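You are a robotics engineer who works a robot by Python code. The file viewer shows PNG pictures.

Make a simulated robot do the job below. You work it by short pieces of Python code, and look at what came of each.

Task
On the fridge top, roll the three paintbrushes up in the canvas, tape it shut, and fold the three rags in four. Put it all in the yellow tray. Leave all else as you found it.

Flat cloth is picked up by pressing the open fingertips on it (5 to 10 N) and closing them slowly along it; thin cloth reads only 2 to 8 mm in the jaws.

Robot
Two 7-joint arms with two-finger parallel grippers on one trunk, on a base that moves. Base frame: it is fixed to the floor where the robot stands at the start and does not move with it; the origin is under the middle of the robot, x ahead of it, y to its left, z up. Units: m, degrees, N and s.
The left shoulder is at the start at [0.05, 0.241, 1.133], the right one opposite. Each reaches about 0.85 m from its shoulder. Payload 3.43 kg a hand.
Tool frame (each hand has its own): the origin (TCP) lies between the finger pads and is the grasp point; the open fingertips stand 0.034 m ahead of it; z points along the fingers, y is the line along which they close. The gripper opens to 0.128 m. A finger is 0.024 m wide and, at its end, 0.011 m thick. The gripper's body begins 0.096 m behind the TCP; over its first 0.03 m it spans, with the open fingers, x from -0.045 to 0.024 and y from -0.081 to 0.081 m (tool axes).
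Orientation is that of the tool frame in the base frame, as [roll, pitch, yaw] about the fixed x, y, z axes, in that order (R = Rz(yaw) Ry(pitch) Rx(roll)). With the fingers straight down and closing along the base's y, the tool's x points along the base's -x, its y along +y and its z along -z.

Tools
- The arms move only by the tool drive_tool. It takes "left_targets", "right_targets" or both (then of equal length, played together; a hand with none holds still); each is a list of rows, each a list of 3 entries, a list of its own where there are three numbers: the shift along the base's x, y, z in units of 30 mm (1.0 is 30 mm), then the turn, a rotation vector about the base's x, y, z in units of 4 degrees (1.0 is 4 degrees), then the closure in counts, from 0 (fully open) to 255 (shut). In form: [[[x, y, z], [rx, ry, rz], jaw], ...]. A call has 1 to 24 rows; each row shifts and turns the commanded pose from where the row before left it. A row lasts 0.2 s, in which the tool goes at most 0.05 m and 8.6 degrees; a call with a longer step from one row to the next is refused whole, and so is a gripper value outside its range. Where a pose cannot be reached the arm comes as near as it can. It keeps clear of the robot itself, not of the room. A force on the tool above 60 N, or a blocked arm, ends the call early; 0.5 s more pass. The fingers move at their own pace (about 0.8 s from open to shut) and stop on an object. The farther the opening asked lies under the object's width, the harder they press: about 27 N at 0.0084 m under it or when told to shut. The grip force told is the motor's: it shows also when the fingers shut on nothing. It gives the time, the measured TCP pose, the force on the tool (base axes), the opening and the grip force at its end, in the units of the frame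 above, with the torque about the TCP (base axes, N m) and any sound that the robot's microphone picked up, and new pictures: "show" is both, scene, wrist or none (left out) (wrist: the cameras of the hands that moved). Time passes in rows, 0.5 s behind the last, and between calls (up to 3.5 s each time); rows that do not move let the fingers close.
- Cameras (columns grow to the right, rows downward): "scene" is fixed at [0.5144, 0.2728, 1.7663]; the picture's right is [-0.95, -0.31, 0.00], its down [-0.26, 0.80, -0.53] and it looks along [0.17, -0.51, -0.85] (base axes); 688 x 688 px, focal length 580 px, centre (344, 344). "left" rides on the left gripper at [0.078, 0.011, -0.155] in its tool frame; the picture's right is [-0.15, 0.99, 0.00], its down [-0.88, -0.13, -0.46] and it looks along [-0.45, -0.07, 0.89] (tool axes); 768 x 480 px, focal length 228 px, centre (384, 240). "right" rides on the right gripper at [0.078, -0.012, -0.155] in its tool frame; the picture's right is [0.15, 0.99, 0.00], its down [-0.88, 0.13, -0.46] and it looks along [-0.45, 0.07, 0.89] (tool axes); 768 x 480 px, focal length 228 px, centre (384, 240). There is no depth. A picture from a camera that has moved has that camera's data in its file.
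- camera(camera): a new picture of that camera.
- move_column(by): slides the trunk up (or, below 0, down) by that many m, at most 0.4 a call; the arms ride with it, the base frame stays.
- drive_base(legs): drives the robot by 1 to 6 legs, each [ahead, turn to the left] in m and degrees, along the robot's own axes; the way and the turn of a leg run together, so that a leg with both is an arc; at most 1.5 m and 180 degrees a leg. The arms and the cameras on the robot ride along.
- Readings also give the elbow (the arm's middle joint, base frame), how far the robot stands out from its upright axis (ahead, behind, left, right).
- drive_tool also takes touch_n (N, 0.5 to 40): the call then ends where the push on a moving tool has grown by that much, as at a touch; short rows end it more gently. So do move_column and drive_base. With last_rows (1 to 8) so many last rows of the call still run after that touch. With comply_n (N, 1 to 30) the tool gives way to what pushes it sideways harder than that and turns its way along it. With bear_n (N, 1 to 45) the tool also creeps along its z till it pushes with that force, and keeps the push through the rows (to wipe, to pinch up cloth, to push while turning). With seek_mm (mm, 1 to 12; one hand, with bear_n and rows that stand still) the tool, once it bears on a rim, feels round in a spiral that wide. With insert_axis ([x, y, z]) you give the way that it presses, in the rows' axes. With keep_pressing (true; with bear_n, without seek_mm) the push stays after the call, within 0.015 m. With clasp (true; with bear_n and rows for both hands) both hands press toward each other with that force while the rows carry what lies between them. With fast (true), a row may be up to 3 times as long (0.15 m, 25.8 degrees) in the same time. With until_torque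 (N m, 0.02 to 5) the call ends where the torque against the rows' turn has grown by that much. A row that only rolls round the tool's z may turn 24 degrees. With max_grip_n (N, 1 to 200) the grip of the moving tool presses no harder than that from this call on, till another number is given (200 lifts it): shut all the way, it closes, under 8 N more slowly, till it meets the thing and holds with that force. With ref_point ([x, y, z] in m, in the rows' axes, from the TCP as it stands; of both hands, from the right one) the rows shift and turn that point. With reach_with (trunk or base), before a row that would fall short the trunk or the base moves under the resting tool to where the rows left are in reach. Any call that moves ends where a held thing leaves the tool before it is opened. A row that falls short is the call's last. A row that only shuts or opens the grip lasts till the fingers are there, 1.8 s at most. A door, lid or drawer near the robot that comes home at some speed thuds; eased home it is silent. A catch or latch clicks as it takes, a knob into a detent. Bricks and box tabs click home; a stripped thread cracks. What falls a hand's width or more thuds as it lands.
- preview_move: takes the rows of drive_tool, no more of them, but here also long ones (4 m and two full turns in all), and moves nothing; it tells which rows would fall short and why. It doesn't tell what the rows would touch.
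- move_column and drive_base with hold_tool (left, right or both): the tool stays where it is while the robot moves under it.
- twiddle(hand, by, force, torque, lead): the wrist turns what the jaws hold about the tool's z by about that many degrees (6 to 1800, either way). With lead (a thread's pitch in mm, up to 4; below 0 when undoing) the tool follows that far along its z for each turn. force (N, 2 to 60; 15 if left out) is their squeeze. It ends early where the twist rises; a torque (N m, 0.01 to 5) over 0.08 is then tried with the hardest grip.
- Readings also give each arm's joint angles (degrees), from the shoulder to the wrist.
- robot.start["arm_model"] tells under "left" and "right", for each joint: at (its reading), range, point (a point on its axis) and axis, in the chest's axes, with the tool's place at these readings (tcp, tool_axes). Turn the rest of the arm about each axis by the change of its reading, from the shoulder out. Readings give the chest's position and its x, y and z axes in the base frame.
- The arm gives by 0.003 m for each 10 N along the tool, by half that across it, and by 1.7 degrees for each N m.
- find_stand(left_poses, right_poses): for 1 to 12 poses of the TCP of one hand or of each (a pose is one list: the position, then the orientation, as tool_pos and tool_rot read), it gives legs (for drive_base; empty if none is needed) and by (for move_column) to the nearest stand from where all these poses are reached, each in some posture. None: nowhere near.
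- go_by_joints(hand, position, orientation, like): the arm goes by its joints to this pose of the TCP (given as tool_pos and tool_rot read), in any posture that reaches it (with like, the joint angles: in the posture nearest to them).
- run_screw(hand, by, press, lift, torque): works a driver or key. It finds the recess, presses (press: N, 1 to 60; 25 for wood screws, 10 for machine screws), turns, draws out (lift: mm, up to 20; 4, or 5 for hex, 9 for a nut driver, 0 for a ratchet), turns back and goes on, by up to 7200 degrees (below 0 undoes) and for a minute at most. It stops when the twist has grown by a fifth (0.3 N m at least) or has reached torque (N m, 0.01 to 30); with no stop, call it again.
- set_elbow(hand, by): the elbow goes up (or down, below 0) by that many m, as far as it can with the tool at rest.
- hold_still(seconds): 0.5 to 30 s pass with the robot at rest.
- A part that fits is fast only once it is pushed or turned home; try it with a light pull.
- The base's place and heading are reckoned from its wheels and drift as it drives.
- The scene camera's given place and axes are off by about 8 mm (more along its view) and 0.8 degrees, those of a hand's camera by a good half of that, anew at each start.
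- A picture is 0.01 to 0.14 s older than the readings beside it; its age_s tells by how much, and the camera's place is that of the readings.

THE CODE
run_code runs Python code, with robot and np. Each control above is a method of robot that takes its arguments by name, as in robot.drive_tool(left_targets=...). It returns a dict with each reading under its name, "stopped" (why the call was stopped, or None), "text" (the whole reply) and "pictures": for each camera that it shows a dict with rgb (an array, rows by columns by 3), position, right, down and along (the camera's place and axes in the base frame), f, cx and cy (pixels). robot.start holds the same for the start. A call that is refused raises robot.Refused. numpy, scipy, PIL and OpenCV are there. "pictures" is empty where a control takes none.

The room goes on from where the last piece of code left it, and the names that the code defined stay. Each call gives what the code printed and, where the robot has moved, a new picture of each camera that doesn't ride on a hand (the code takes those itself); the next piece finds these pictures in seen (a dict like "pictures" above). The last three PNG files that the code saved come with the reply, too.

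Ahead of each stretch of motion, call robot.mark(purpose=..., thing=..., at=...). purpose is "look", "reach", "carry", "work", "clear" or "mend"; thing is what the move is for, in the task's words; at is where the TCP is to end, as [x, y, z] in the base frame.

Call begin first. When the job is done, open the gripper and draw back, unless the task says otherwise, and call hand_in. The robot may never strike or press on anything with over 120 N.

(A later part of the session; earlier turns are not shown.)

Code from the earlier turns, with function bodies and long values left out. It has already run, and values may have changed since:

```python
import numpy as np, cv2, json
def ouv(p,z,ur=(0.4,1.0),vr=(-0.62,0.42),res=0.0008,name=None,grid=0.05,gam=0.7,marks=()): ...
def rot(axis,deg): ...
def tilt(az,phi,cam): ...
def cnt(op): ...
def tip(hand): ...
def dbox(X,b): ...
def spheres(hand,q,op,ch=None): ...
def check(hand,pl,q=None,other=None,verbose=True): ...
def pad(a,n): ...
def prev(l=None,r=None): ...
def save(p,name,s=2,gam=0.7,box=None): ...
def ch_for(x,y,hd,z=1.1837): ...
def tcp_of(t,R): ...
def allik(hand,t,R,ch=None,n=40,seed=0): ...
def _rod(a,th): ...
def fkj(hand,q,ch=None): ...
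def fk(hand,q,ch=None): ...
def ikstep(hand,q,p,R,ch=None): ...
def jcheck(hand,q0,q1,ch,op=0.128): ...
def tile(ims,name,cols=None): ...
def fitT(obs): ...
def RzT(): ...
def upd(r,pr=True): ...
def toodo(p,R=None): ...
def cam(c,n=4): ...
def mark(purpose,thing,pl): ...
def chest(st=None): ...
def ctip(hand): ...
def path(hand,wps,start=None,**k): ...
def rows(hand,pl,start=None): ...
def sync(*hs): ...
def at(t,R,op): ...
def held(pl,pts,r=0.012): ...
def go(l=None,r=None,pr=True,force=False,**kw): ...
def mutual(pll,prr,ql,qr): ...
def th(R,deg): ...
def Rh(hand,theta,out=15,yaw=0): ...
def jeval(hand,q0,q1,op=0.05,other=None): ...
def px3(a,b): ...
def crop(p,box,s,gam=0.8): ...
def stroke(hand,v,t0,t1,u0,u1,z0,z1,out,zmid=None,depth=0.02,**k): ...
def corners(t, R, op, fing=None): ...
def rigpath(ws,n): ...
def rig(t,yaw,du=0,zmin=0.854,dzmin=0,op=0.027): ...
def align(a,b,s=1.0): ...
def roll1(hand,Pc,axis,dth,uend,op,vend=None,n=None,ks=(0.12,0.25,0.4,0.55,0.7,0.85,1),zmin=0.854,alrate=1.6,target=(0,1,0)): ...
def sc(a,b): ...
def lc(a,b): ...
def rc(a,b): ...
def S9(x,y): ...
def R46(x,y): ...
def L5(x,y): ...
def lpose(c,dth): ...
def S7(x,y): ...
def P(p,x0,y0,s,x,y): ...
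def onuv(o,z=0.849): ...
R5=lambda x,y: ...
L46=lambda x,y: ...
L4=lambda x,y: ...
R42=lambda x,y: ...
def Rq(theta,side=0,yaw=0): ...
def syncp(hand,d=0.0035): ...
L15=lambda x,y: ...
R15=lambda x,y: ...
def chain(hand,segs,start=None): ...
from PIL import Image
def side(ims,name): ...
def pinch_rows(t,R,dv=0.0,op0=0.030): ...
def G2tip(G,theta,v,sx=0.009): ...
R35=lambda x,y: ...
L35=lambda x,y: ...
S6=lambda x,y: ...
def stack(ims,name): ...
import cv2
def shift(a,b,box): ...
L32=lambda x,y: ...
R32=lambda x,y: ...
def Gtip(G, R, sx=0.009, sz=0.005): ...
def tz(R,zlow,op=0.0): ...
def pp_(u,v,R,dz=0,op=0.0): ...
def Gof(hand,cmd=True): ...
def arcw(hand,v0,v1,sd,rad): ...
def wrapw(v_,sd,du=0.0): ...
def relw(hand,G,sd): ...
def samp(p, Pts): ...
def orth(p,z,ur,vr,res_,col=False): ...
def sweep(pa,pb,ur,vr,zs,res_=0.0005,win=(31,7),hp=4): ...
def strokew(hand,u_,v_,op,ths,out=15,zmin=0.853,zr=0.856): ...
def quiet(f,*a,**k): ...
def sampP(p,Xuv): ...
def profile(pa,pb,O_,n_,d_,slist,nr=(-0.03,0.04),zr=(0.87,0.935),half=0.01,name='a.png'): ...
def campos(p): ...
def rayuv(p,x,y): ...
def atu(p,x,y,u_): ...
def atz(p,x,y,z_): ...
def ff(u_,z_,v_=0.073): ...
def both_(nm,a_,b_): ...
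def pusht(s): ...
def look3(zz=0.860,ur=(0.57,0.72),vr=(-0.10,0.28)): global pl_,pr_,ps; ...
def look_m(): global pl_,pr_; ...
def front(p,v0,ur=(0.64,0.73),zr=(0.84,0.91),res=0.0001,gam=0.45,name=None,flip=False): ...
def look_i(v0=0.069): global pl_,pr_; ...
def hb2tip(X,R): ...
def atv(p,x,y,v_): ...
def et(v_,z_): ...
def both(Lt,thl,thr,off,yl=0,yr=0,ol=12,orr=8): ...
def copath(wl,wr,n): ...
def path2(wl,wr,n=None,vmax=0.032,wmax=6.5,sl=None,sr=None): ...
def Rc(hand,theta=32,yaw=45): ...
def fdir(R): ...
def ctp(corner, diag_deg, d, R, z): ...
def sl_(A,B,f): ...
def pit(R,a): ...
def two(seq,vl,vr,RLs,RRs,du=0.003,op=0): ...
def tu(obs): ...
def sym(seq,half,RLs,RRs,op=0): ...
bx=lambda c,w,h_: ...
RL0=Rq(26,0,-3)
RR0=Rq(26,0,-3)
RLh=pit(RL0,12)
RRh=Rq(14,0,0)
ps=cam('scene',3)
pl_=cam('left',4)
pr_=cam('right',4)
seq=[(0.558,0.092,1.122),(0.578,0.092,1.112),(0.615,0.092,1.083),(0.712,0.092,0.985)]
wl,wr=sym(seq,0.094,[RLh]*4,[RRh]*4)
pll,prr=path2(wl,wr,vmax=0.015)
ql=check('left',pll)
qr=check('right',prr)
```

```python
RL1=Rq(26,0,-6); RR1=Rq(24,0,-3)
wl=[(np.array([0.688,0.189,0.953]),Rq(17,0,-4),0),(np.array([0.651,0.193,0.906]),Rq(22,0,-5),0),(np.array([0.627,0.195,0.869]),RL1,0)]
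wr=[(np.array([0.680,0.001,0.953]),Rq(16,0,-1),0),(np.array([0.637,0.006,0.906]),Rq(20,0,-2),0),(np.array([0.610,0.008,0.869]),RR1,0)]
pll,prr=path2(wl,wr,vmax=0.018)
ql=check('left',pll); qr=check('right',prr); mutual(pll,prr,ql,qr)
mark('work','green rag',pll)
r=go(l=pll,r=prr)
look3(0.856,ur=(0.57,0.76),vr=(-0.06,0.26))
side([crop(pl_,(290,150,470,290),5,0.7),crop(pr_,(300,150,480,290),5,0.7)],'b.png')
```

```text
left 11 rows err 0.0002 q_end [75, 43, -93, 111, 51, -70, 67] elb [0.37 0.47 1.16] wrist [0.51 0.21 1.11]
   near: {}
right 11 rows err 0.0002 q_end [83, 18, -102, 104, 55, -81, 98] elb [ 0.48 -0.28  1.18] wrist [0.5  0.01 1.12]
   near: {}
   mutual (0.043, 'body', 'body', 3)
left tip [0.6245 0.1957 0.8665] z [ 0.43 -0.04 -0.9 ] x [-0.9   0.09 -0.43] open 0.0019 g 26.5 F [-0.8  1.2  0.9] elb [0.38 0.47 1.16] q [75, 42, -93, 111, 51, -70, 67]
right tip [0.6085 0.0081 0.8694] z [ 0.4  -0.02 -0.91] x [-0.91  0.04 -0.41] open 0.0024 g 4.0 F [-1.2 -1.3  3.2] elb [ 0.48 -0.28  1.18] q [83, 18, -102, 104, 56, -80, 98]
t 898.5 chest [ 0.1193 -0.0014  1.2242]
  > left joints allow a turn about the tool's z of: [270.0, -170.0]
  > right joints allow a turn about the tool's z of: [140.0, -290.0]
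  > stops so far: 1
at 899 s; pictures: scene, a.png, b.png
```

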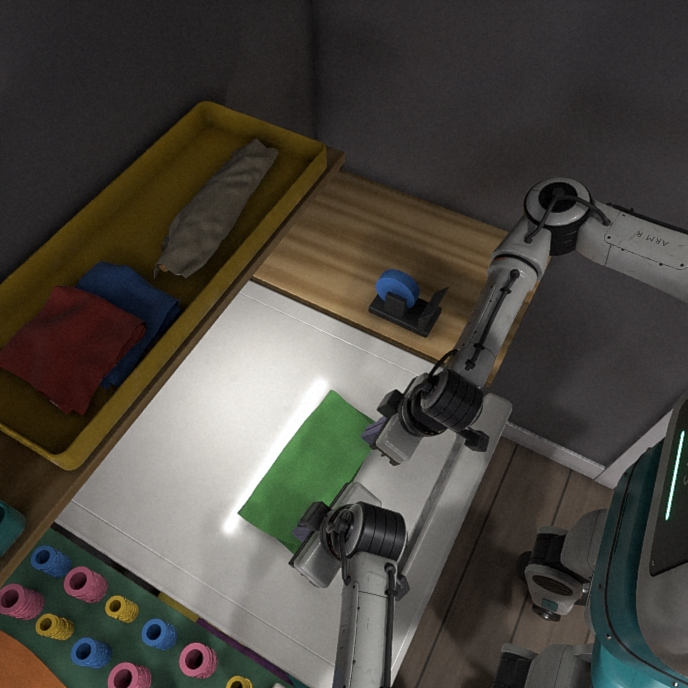

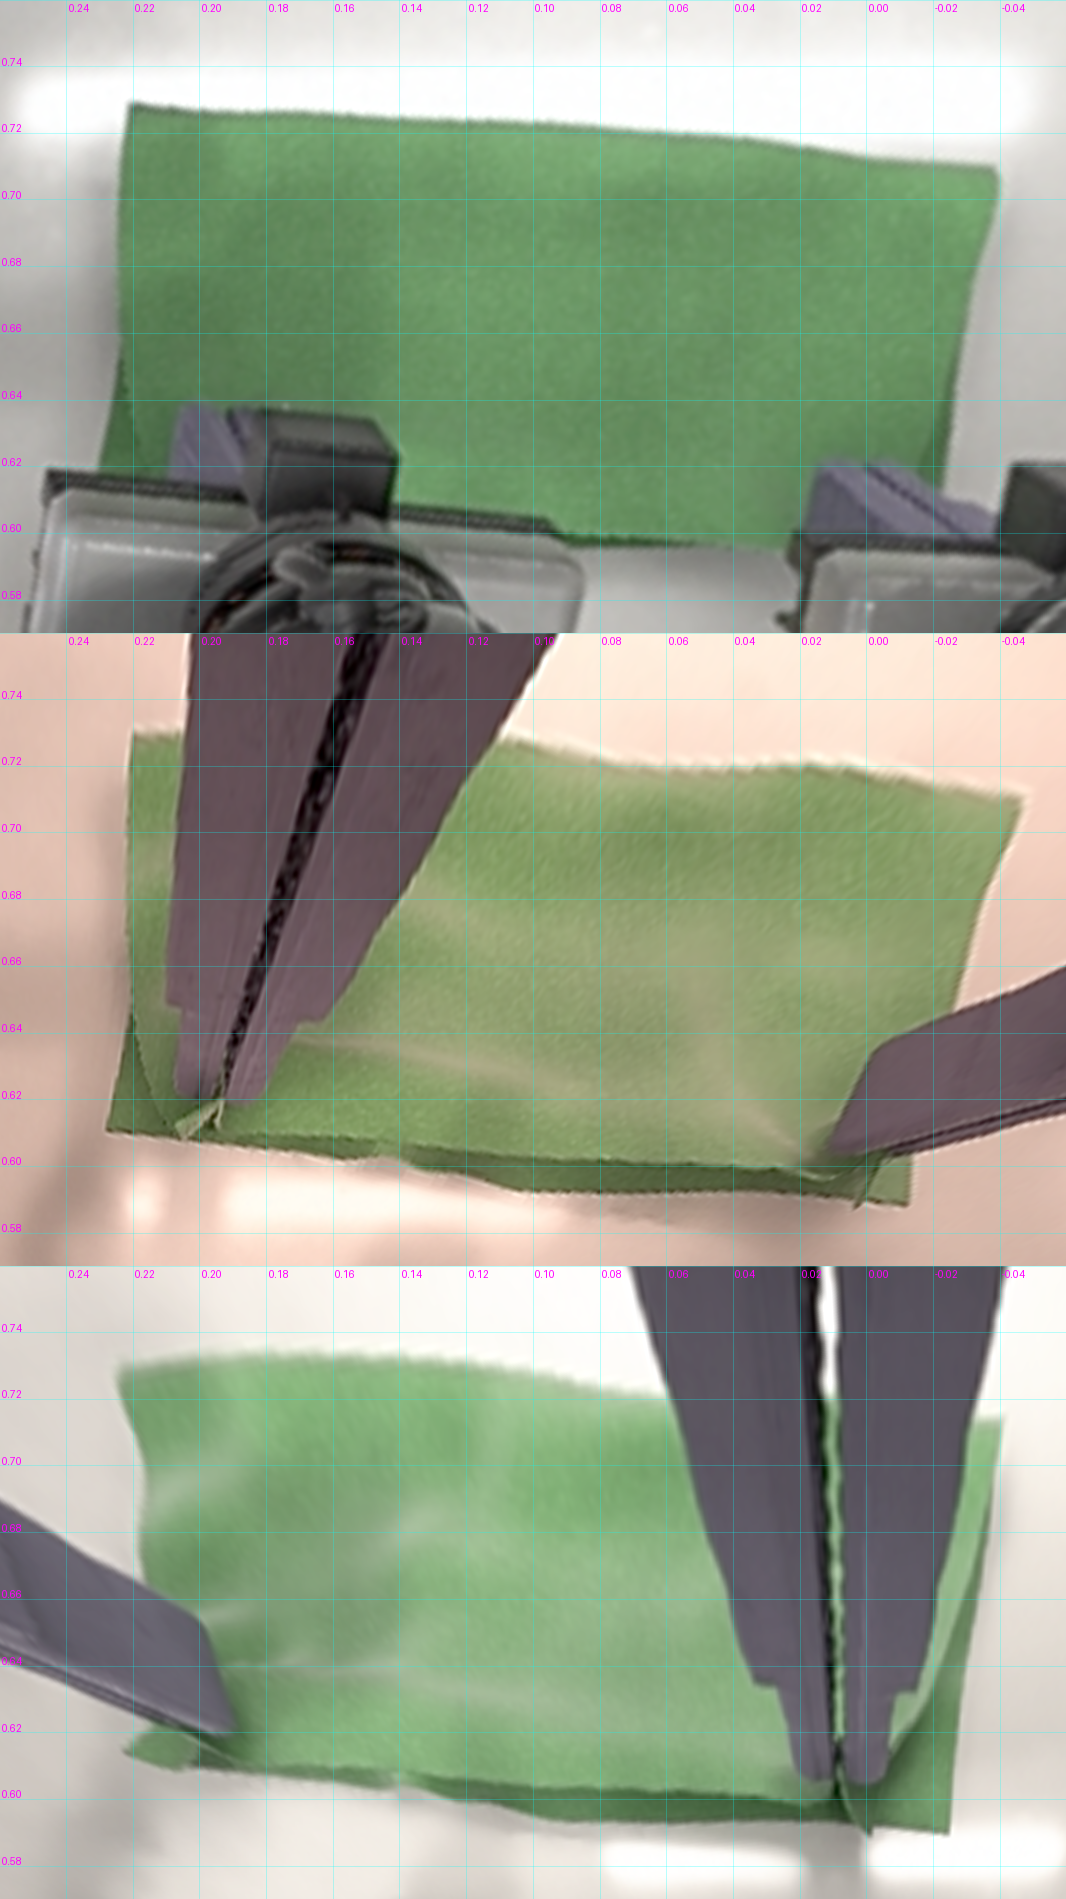

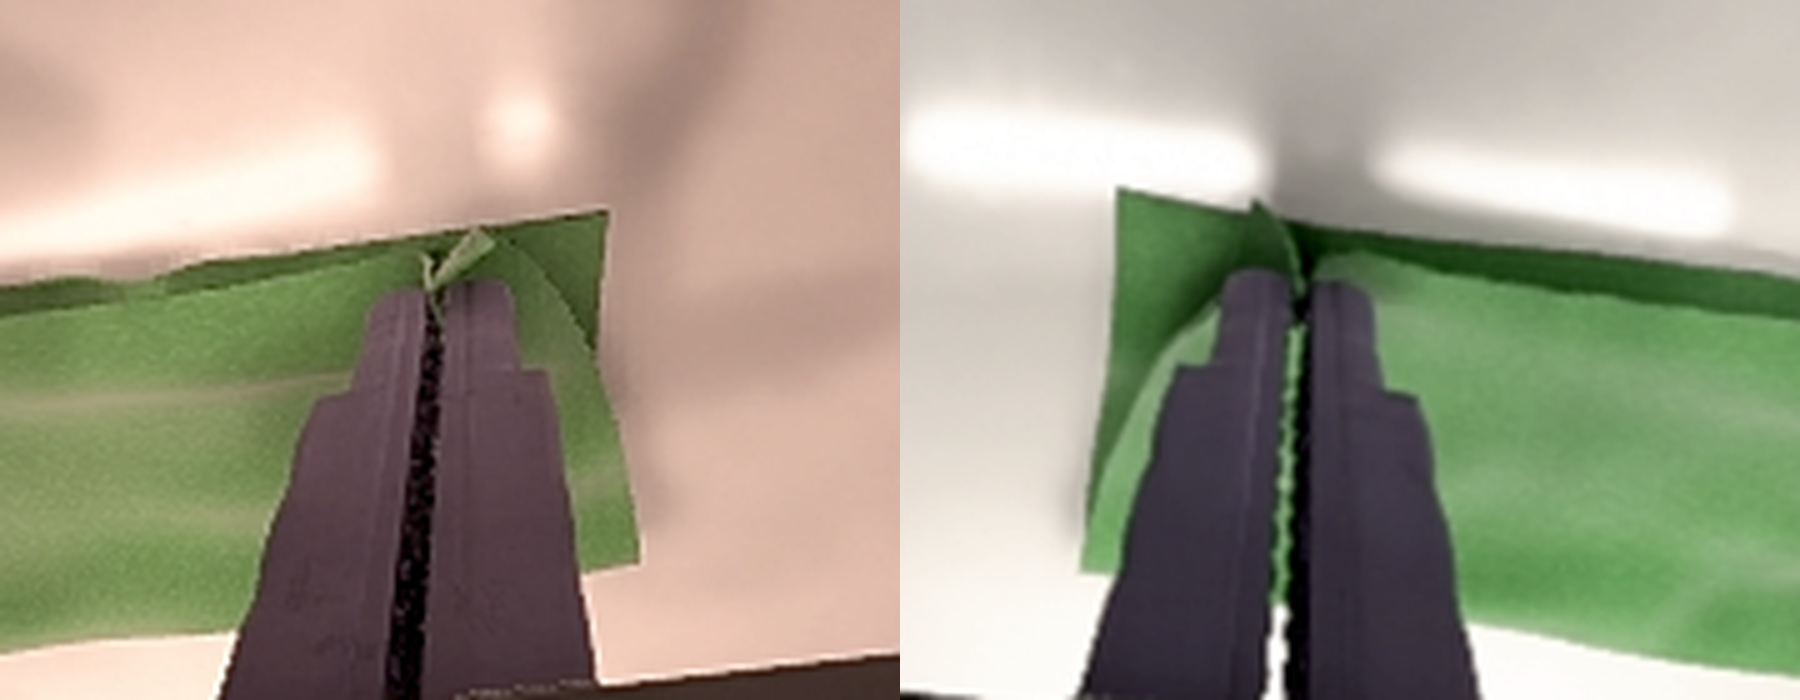

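```python
a=np.array([0.626,0.195,0.869]); b=np.array([0.607,0.008,0.870])
dv=[0.001,0.004,0.008,0.011,0.012]; ops=[0.012,0.026,0.036,0.036,0.036]; dz=[0,0,0,0.001,0.003]
pll=[at(a+[0,d,z_],RL1,o_) for d,o_,z_ in zip(dv,ops,dz)]; prr=[at(b+[0,-d,z_],RR1,o_) for d,o_,z_ in zip(dv,ops,dz)]
RM=Rq(38,0,-4)
l2,r2=path2([(a+[0,0.012,0.028],RL1,0.036),(np.array([0.64,0.145,0.908]),sl_(RL1,RM,0.6),0.042),(np.array([0.652,0.095,0.897]),RM,0.046)],
            [(b+[-0.002,-0.022,0.028],RR1,0.036),(np.array([0.605,-0.09,0.93]),RR1,0.036),(np.array([0.61,-0.125,0.96]),Rq(26,0,10),0.036)],
            sl=(a+[0,0.012,0.003],RL1,0.036),sr=(b+[0,-0.012,0.003],RR1,0.036),vmax=0.028)
ql=check('left',pll+l2); qr=check('right',prr+r2); mutual(pll+l2,prr+r2,ql,qr)
mark('clear','green rag',pll+l2)
r=go(l=pll+l2,r=prr+r2)
look3(0.855,ur=(0.57,0.76),vr=(-0.06,0.26))
```

```text
left 13 rows err 0.0 q_end [74, 26, -94, 109, 35, -78, 83] elb [0.42 0.4  1.15] wrist [0.49 0.11 1.11]
   near: {}
right 13 rows err 0.0002 q_end [94, 50, -99, 124, 64, -74, 72] elb [ 0.41 -0.43  1.24] wrist [ 0.49 -0.15  1.2 ]
   near: {}
   mutual (0.046, 'body', 'body', 0)
left tip [0.6488 0.0956 0.8941] z [ 0.61 -0.04 -0.79] x [-0.79  0.05 -0.61] open 0.0469 g 0.0 F [-0.3  2.3  1.2] elb [0.42 0.4  1.15] q [74, 26, -95, 109, 36, -78, 84]
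right tip [ 0.6086 -0.125   0.9611] z [ 0.43  0.08 -0.9 ] x [-0.88 -0.16 -0.44] open 0.0364 g 0.0 F [-1.9 -1.7  1.7] elb [ 0.41 -0.43  1.24] q [94, 51, -99, 125, 64, -75, 72]
t 901.7 chest [ 0.1193 -0.0015  1.2246]
  > left joints allow a turn about the tool's z of: [300.0, -150.0]
  > right joints allow a turn about the tool's z of: [110.0, -260.0]
  > stops so far: 1
at 902 s; pictures: scene, a.png
```

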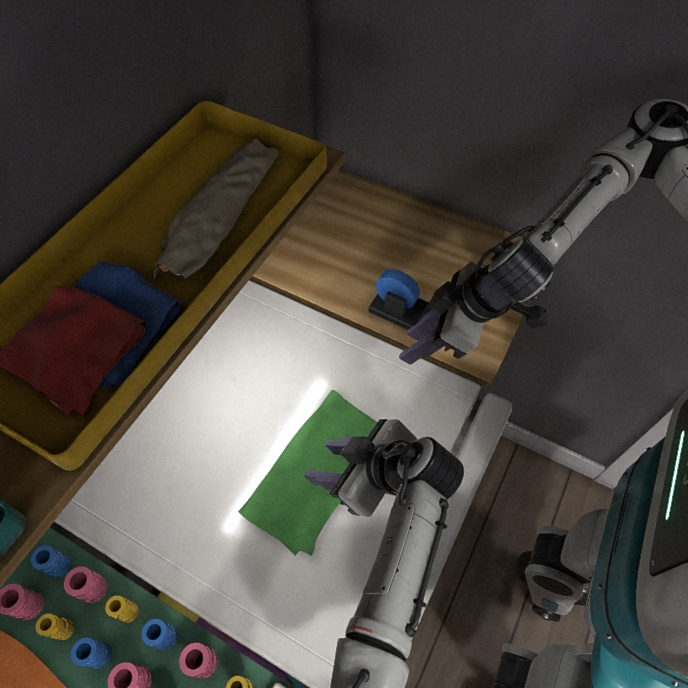

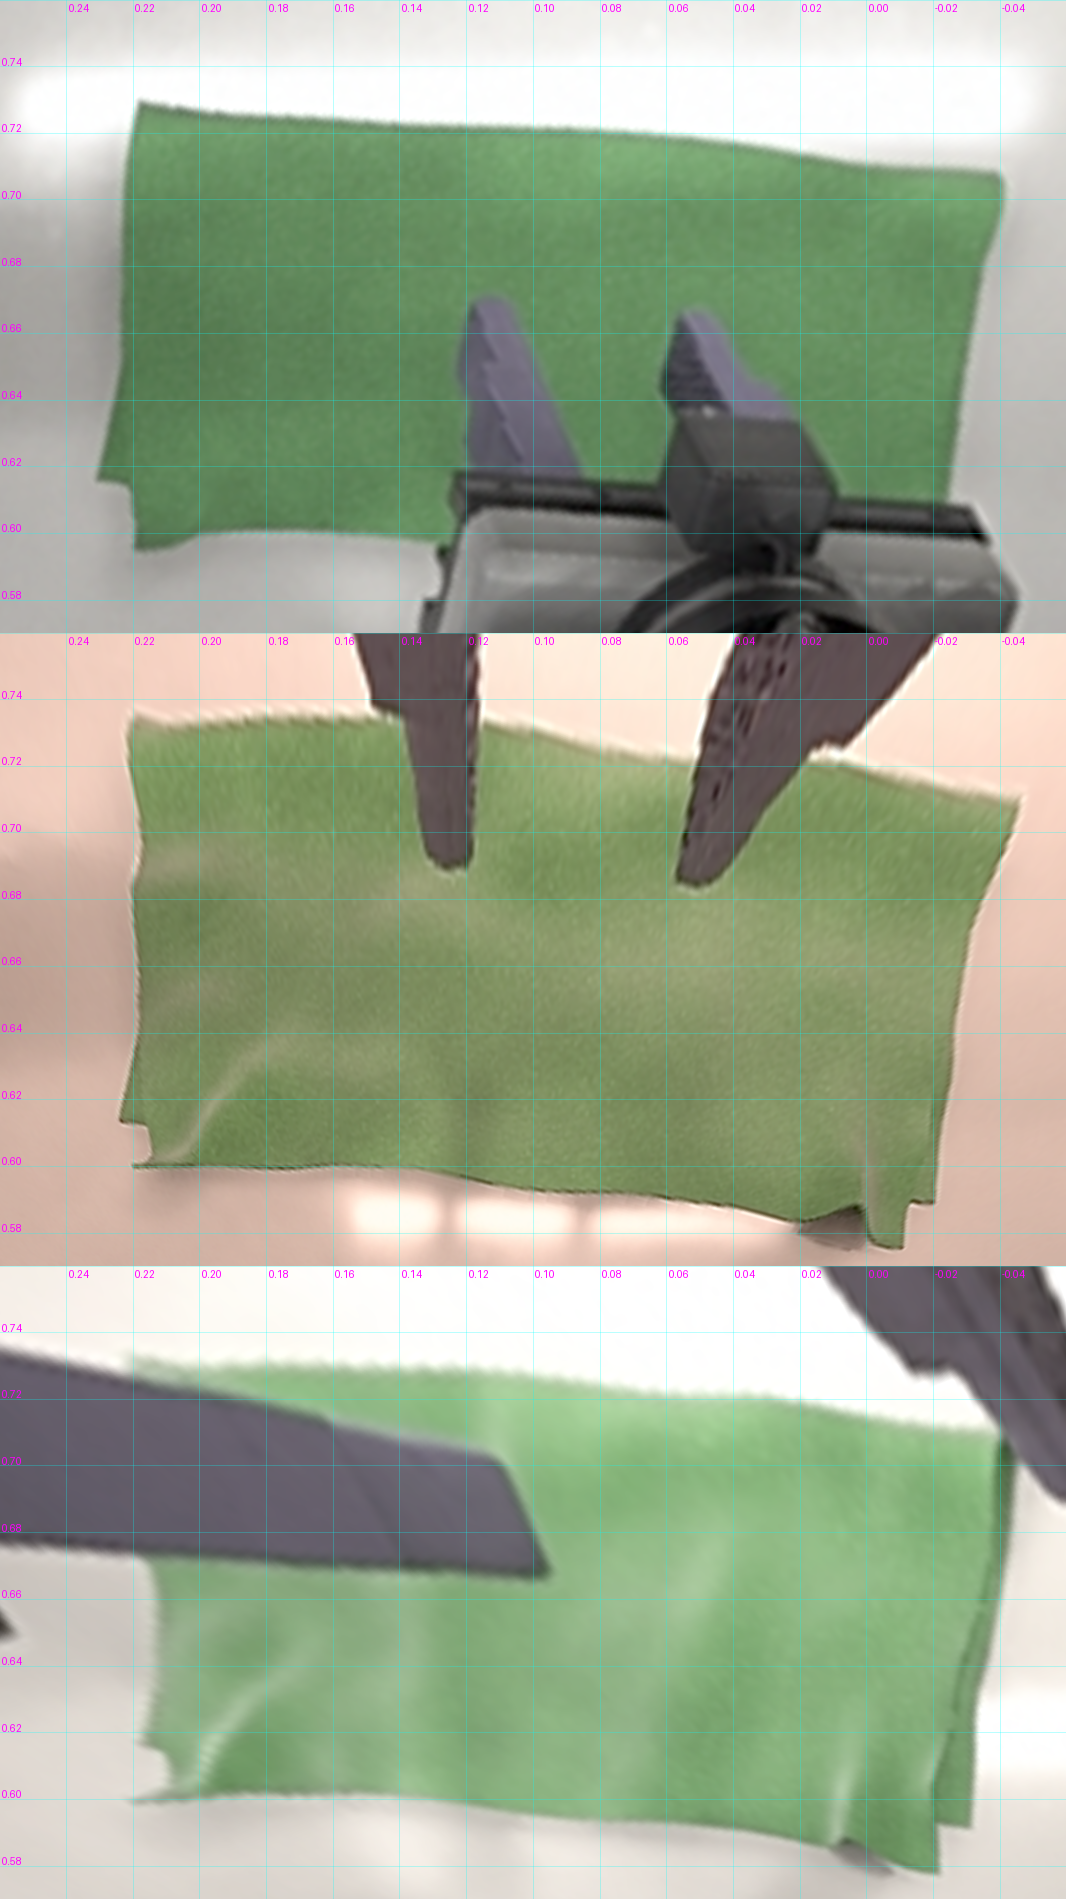

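```python
ps=cam('scene',40)
rgb=ps['rgb'].astype(float); print(rgb.dtype, rgb.max())
def enh(p,box,s,ch,lo,hi,name=None,sig=0):
    A=p['rgb'].astype(np.float32)[box[1]:box[3],box[0]:box[2]]
    A=A[...,ch] if ch is not None else A.mean(2)
    A=cv2.resize(A,None,fx=s,fy=s,interpolation=cv2.INTER_CUBIC)
    if sig: A=A-0.6*(cv2.GaussianBlur(A,(0,0),sig*s)-A.mean())
    im=Image.fromarray(np.clip((A-lo)/(hi-lo)*255,0,255).astype(np.uint8))
    if name: im.save(name)
    return im
print(np.percentile(rgb[330:390,30:100,0],[2,50,98]),np.percentile(rgb[280:300,95:130,2],[2,50,98]))
enh(ps,(0,270,170,430),8,0,30,85,'a.png')
enh(ps,(60,250,200,400),8,2,15,85,'b.png')
```

```text
float64 255.0
[45. 54. 62.] [18. 47. 61.]
at 902 s; pictures: a.png, b.png
```

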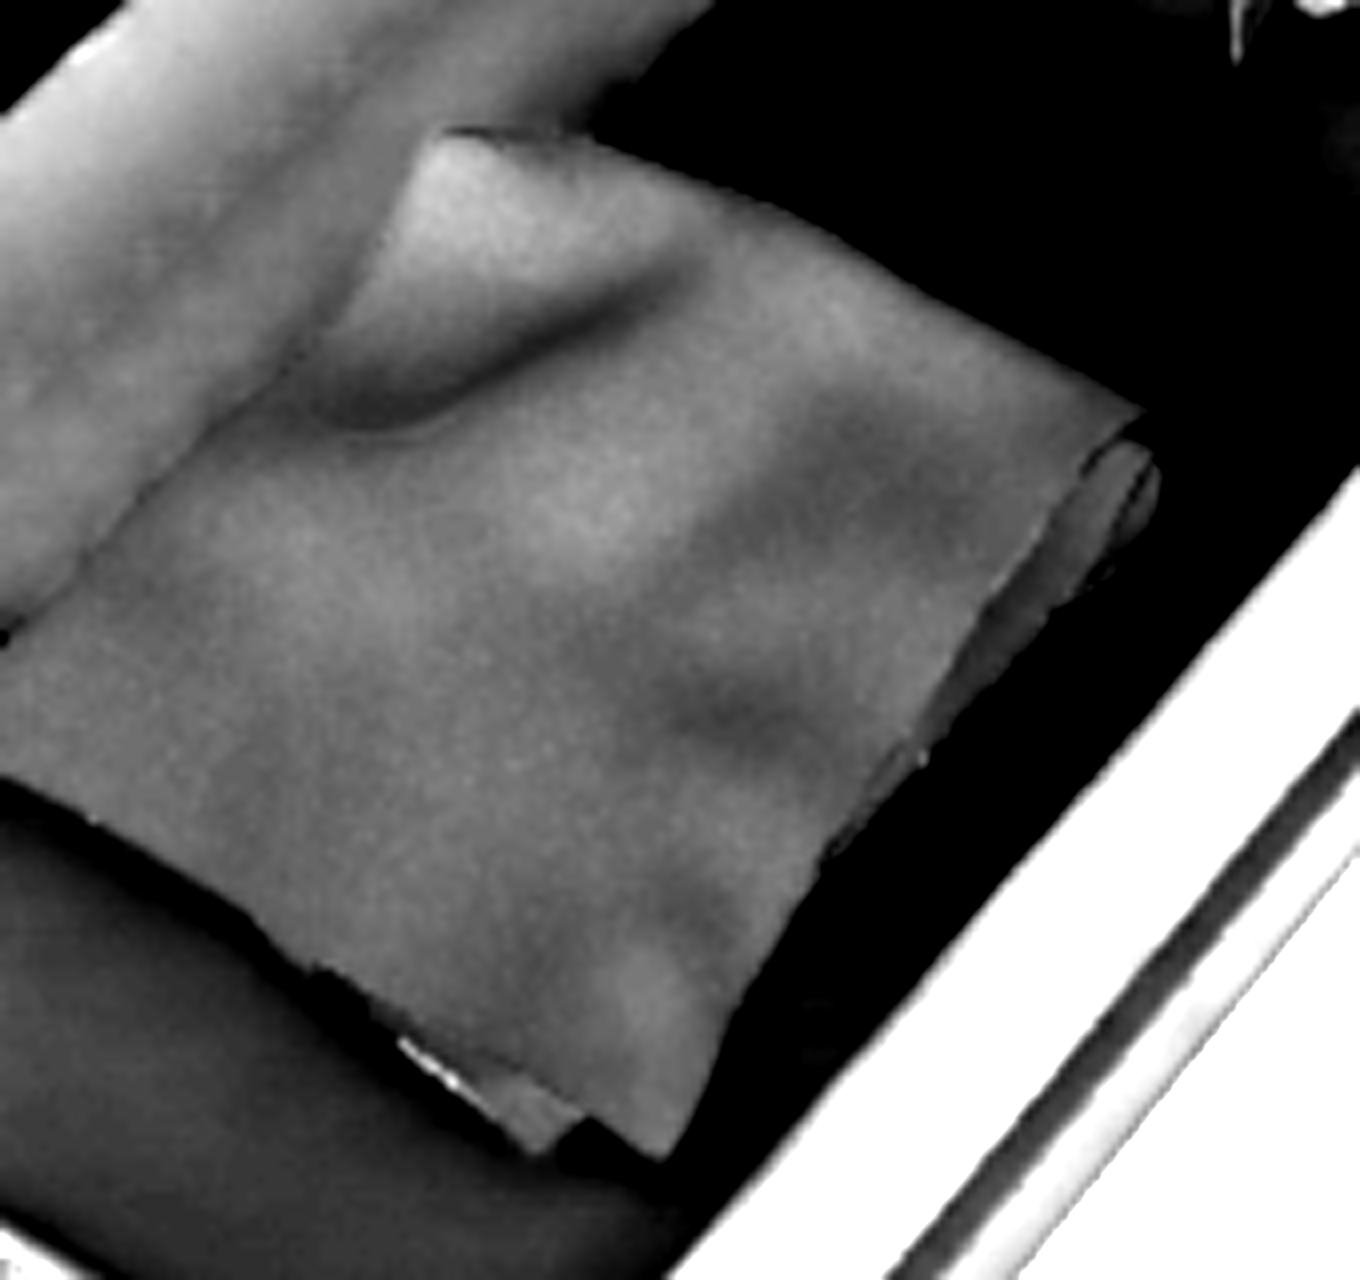

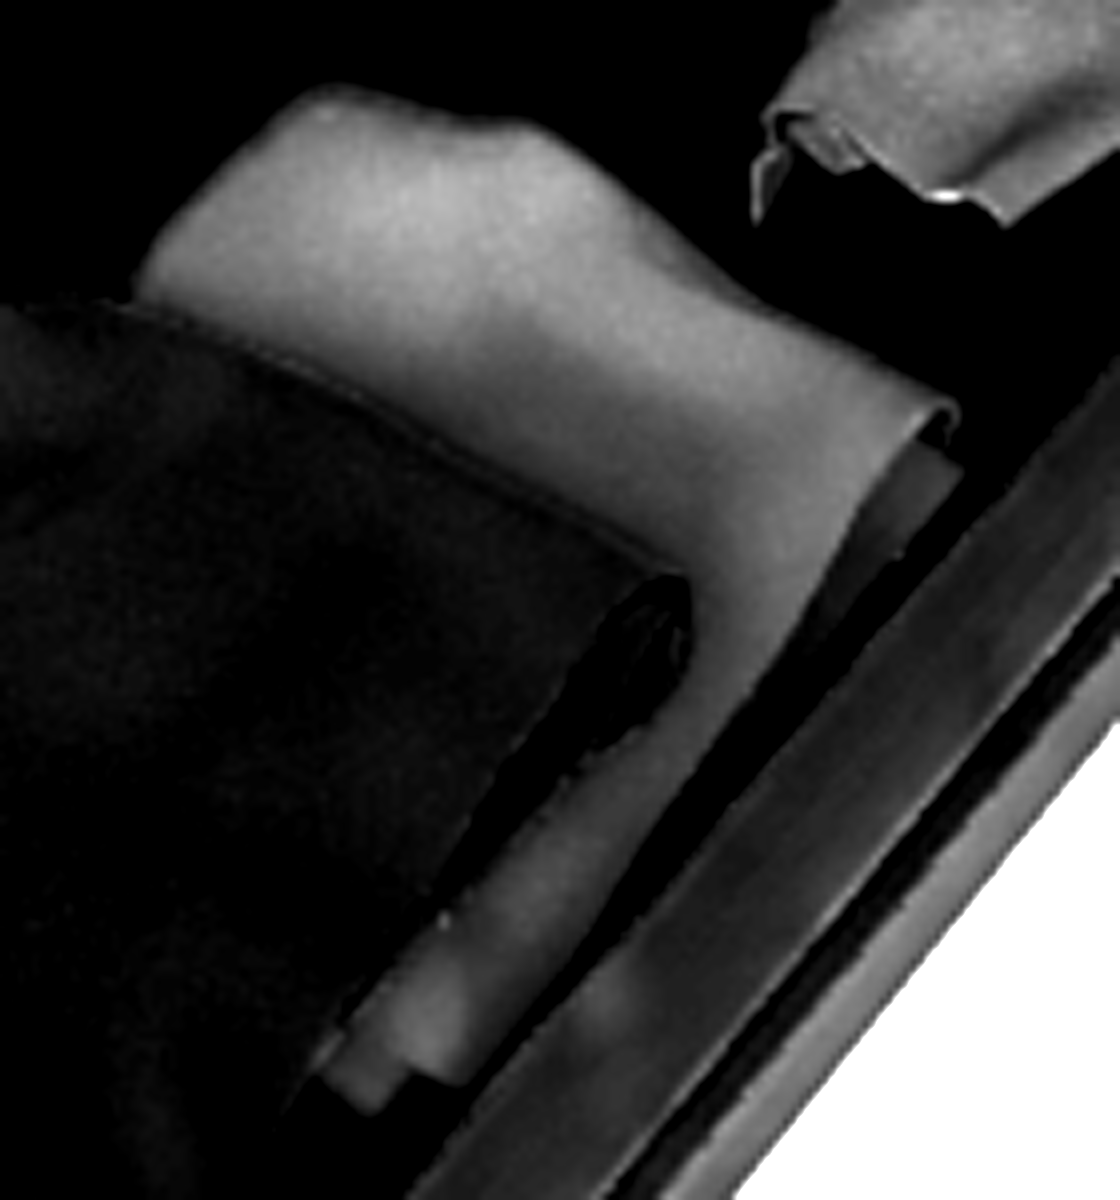

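```python
RM=Rq(38,0,-5)
tm=np.array([0.660,0.085,tz(RM,0.8550,0.044)]); print(tm)
pll=path('left',[(tm,RM,0.044)],n=4)
mark('reach','green rag',pll)
check('left',pll)
r=go(l=pll,pr=False)
r=go(l=pinch_rows(tm,RM,0,0.044),bear_n=7)
syncp('left',0.003)
ps=cam('scene',3); pl_=cam('left',3); pr_=cam('right',3)
side([crop(pl_,(230,100,540,300),3,0.7),crop(pr_,(400,110,710,310),3,0.7)],'a.png')
```

```text
[0.66       0.085      0.86238794]
left 4 rows err 0.0001 q_end [71, 24, -97, 104, 32, -73, 83] elb [0.42 0.39 1.13] wrist [0.49 0.1  1.08]
   near: {}
left tip [0.6622 0.085  0.8579] z [ 0.61 -0.06 -0.79] x [-0.79  0.07 -0.61] open 0.0022 g 11.2 F [-1.8  1.4  7.1] elb [0.42 0.39 1.12] q [70, 24, -96, 103, 31, -73, 83]
right tip [ 0.6081 -0.125   0.9612] z [ 0.43  0.08 -0.9 ] x [-0.88 -0.16 -0.44] open 0.0364 g 0.0 F [-1.8 -1.8  1.6] elb [ 0.41 -0.43  1.24] q [94, 50, -99, 125, 64, -75, 72]
t 911.1 chest [ 0.1187 -0.0015  1.2246]
  > left joints allow a turn about the tool's z of: [300.0, -150.0]
  > stops so far: 1
at 911 s; pictures: scene, a.png
```

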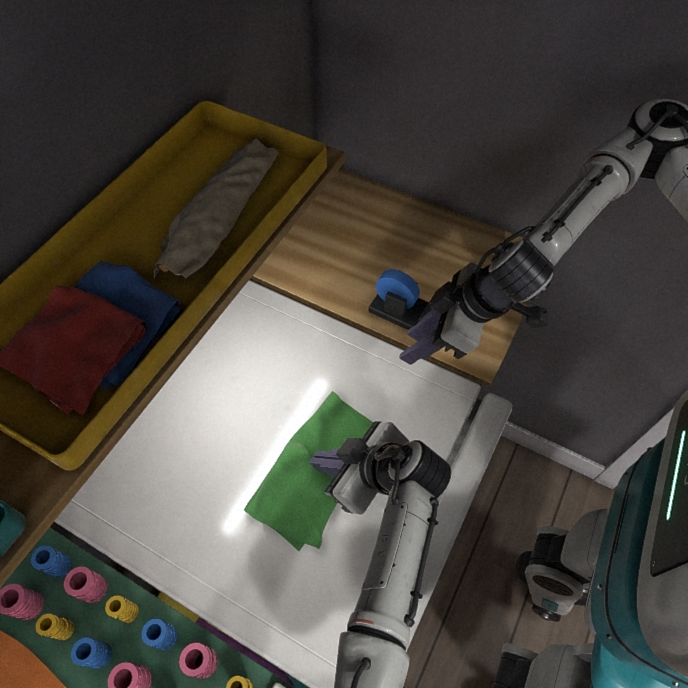

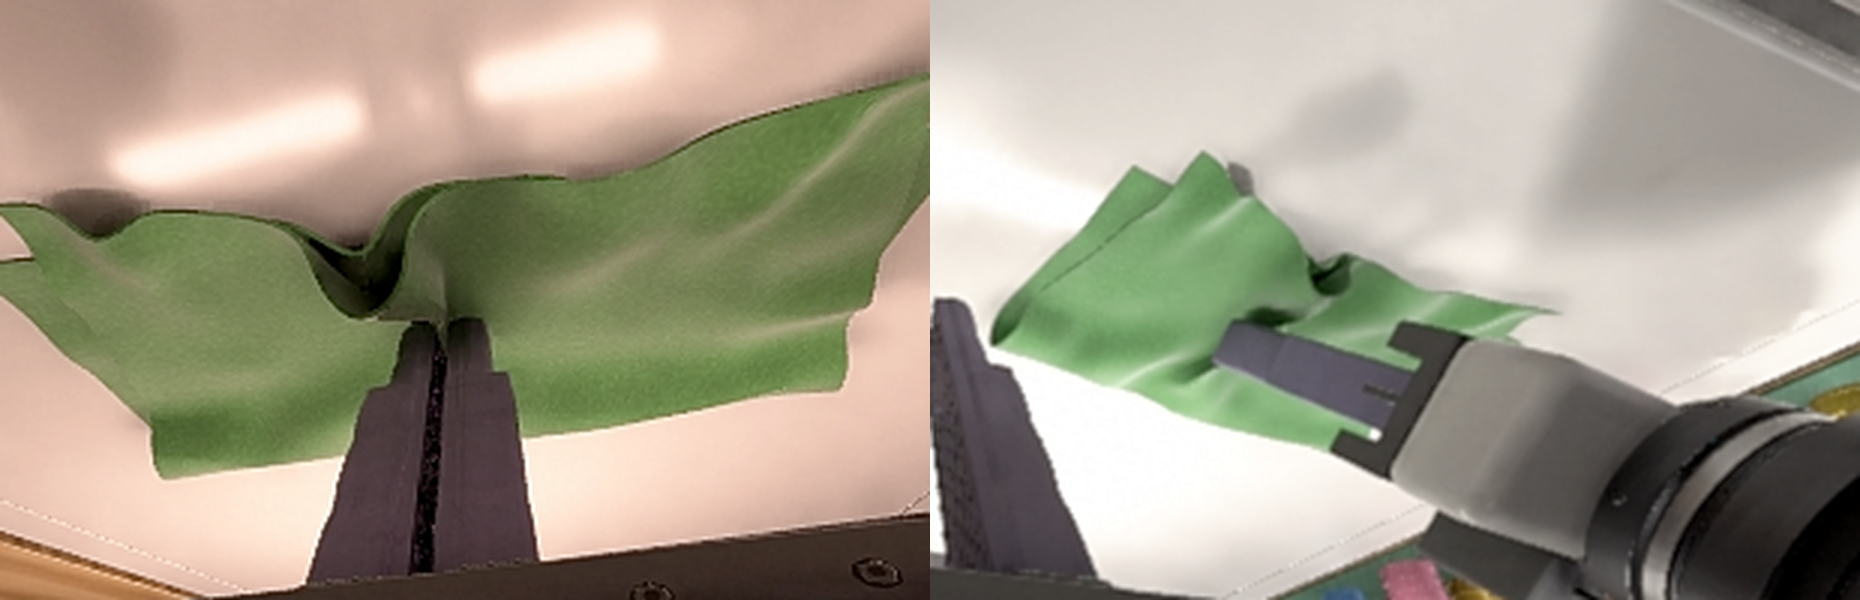

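```python
look3(0.855,ur=(0.55,0.76),vr=(-0.06,0.26))
save(pl_,'b.png',10,box=(310,140,430,240))
```

```text
at 911 s; pictures: b.png
```

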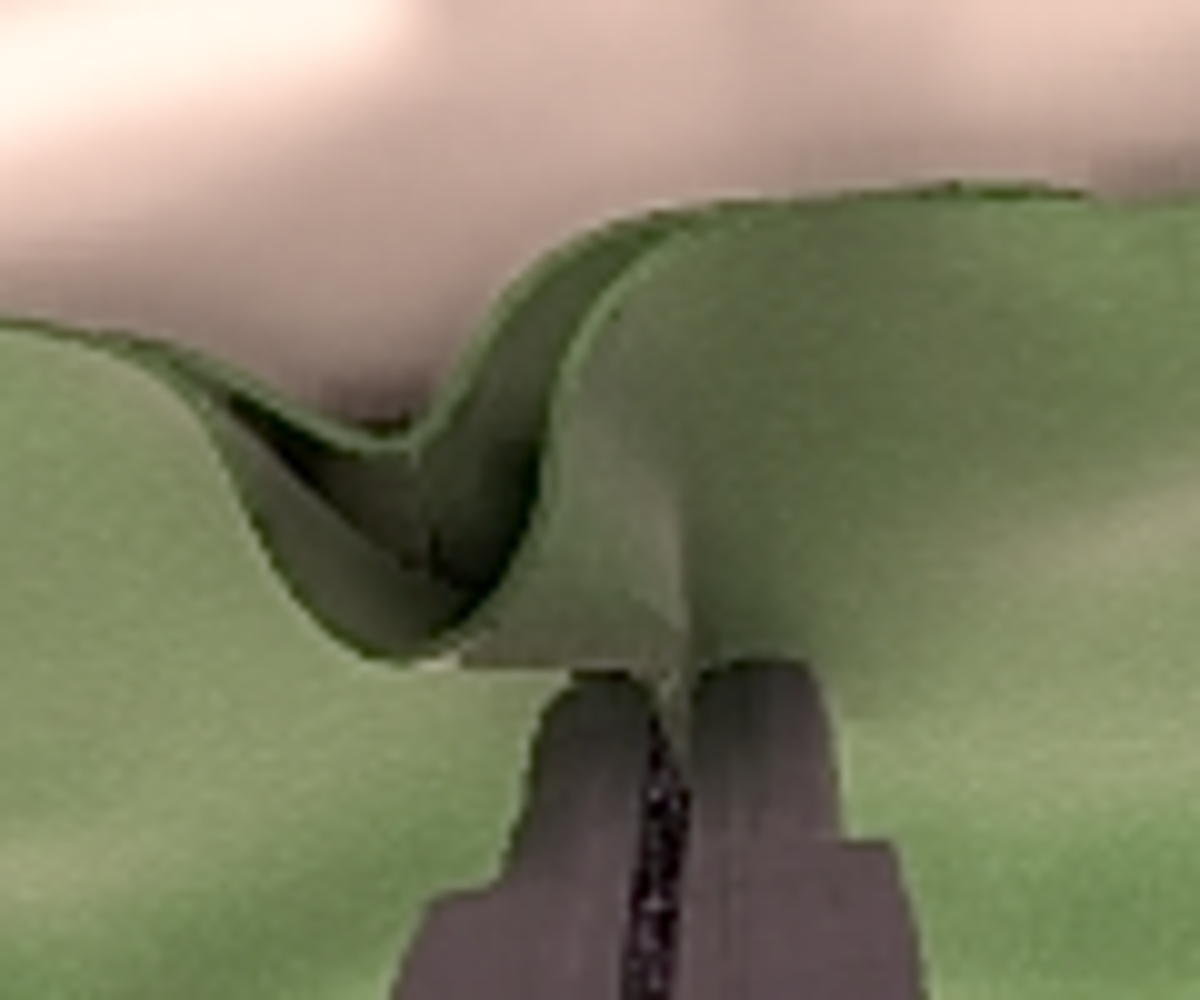

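View /workspace/a.png

```text
The path /workspace/a.png does not exist. Please provide a valid path.
```

```python
import os; print(os.getcwd())
stack([ouv(x,0.855,ur=(0.55,0.76),vr=(-0.06,0.26),res=0.0003,grid=0.02) for x in (ps,pr_)],'d.png')
```

```text
/workdir/runs/start0
at 911 s; pictures: d.png
```

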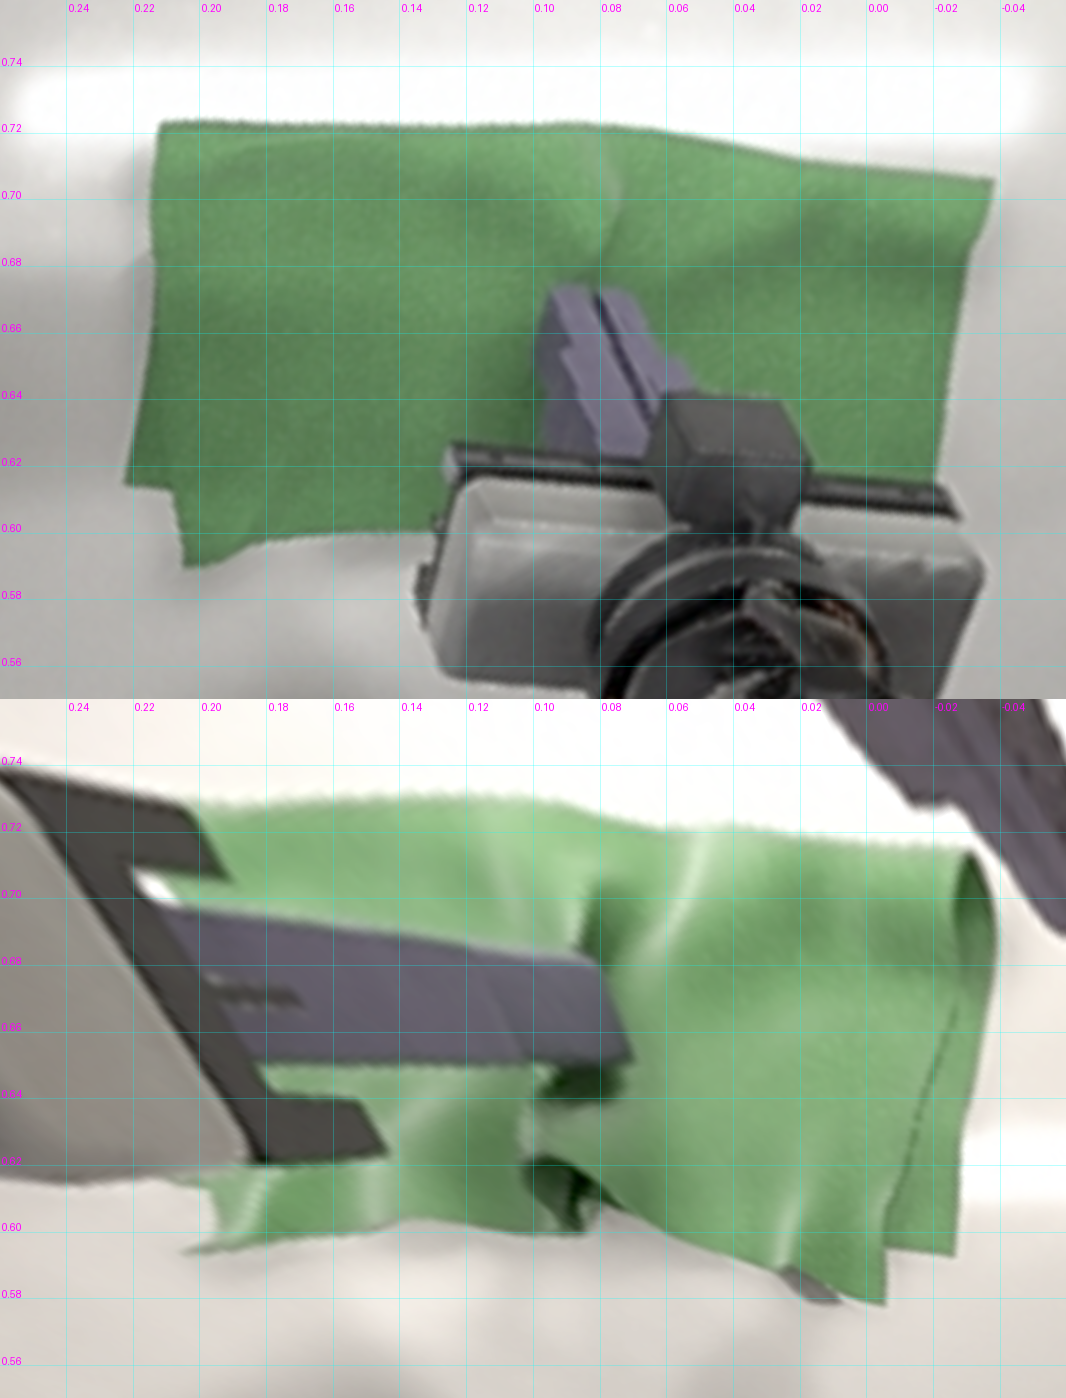

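```python
sync('left'); t0=tip('left')[0]
pll=[at(t0+[0,0,-0.002],RM,o_) for o_ in (0.014,0.026,0.038,0.046,0.046)]
tm=np.array([0.671,0.083,tz(RM,0.8550,0.054)])
pll+=[at(t0+[0.002,0,0.006],RM,0.048),at(tm+[-0.002,0,0.005],RM,0.054),at(tm+[0,0,0.002],RM,0.054),at(tm,RM,0.054)]
mark('mend','green rag',pll)
r=go(l=pll)
look3(0.855,ur=(0.55,0.76),vr=(-0.06,0.26))
```

```text
left tip [0.6713 0.0828 0.8588] z [ 0.61 -0.04 -0.79] x [-0.79  0.07 -0.61] open 0.0537 g 0.0 F [-0.9  1.8  0.2] elb [0.42 0.38 1.13] q [71, 22, -96, 101, 32, -73, 82]
right tip [ 0.6088 -0.1244  0.9607] z [ 0.43  0.08 -0.9 ] x [-0.88 -0.16 -0.44] open 0.0364 g 0.0 F [-2.  -1.6  2.1] elb [ 0.41 -0.43  1.24] q [94, 50, -99, 124, 64, -75, 72]
t 913.4 chest [ 0.1192 -0.0015  1.2246]
  > left joints allow a turn about the tool's z of: [290.0, -150.0]
  > stops so far: 1
at 913 s; pictures: scene
```

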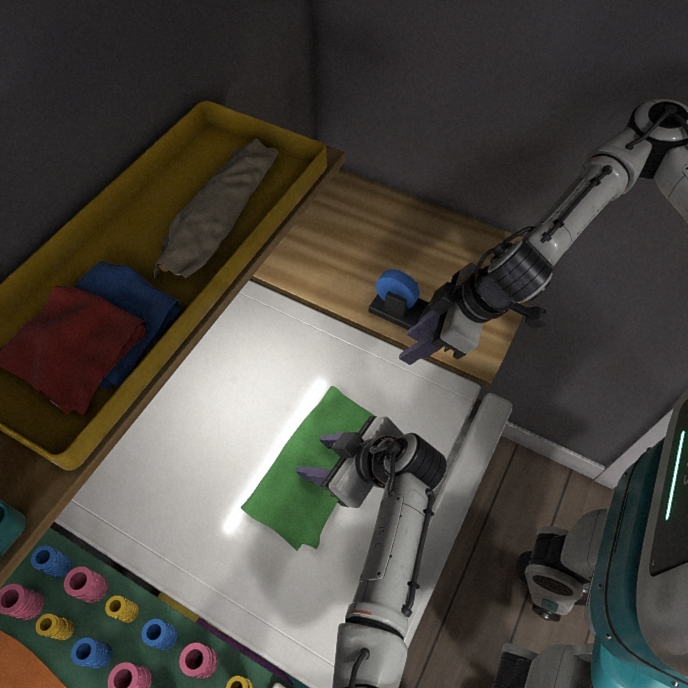

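```python
stack([ouv(x,0.855,ur=(0.56,0.75),vr=(-0.07,0.25),res=0.0003,grid=0.02) for x in (ps,pl_,pr_)],'a.png')
```

```text
at 913 s; pictures: a.png
```

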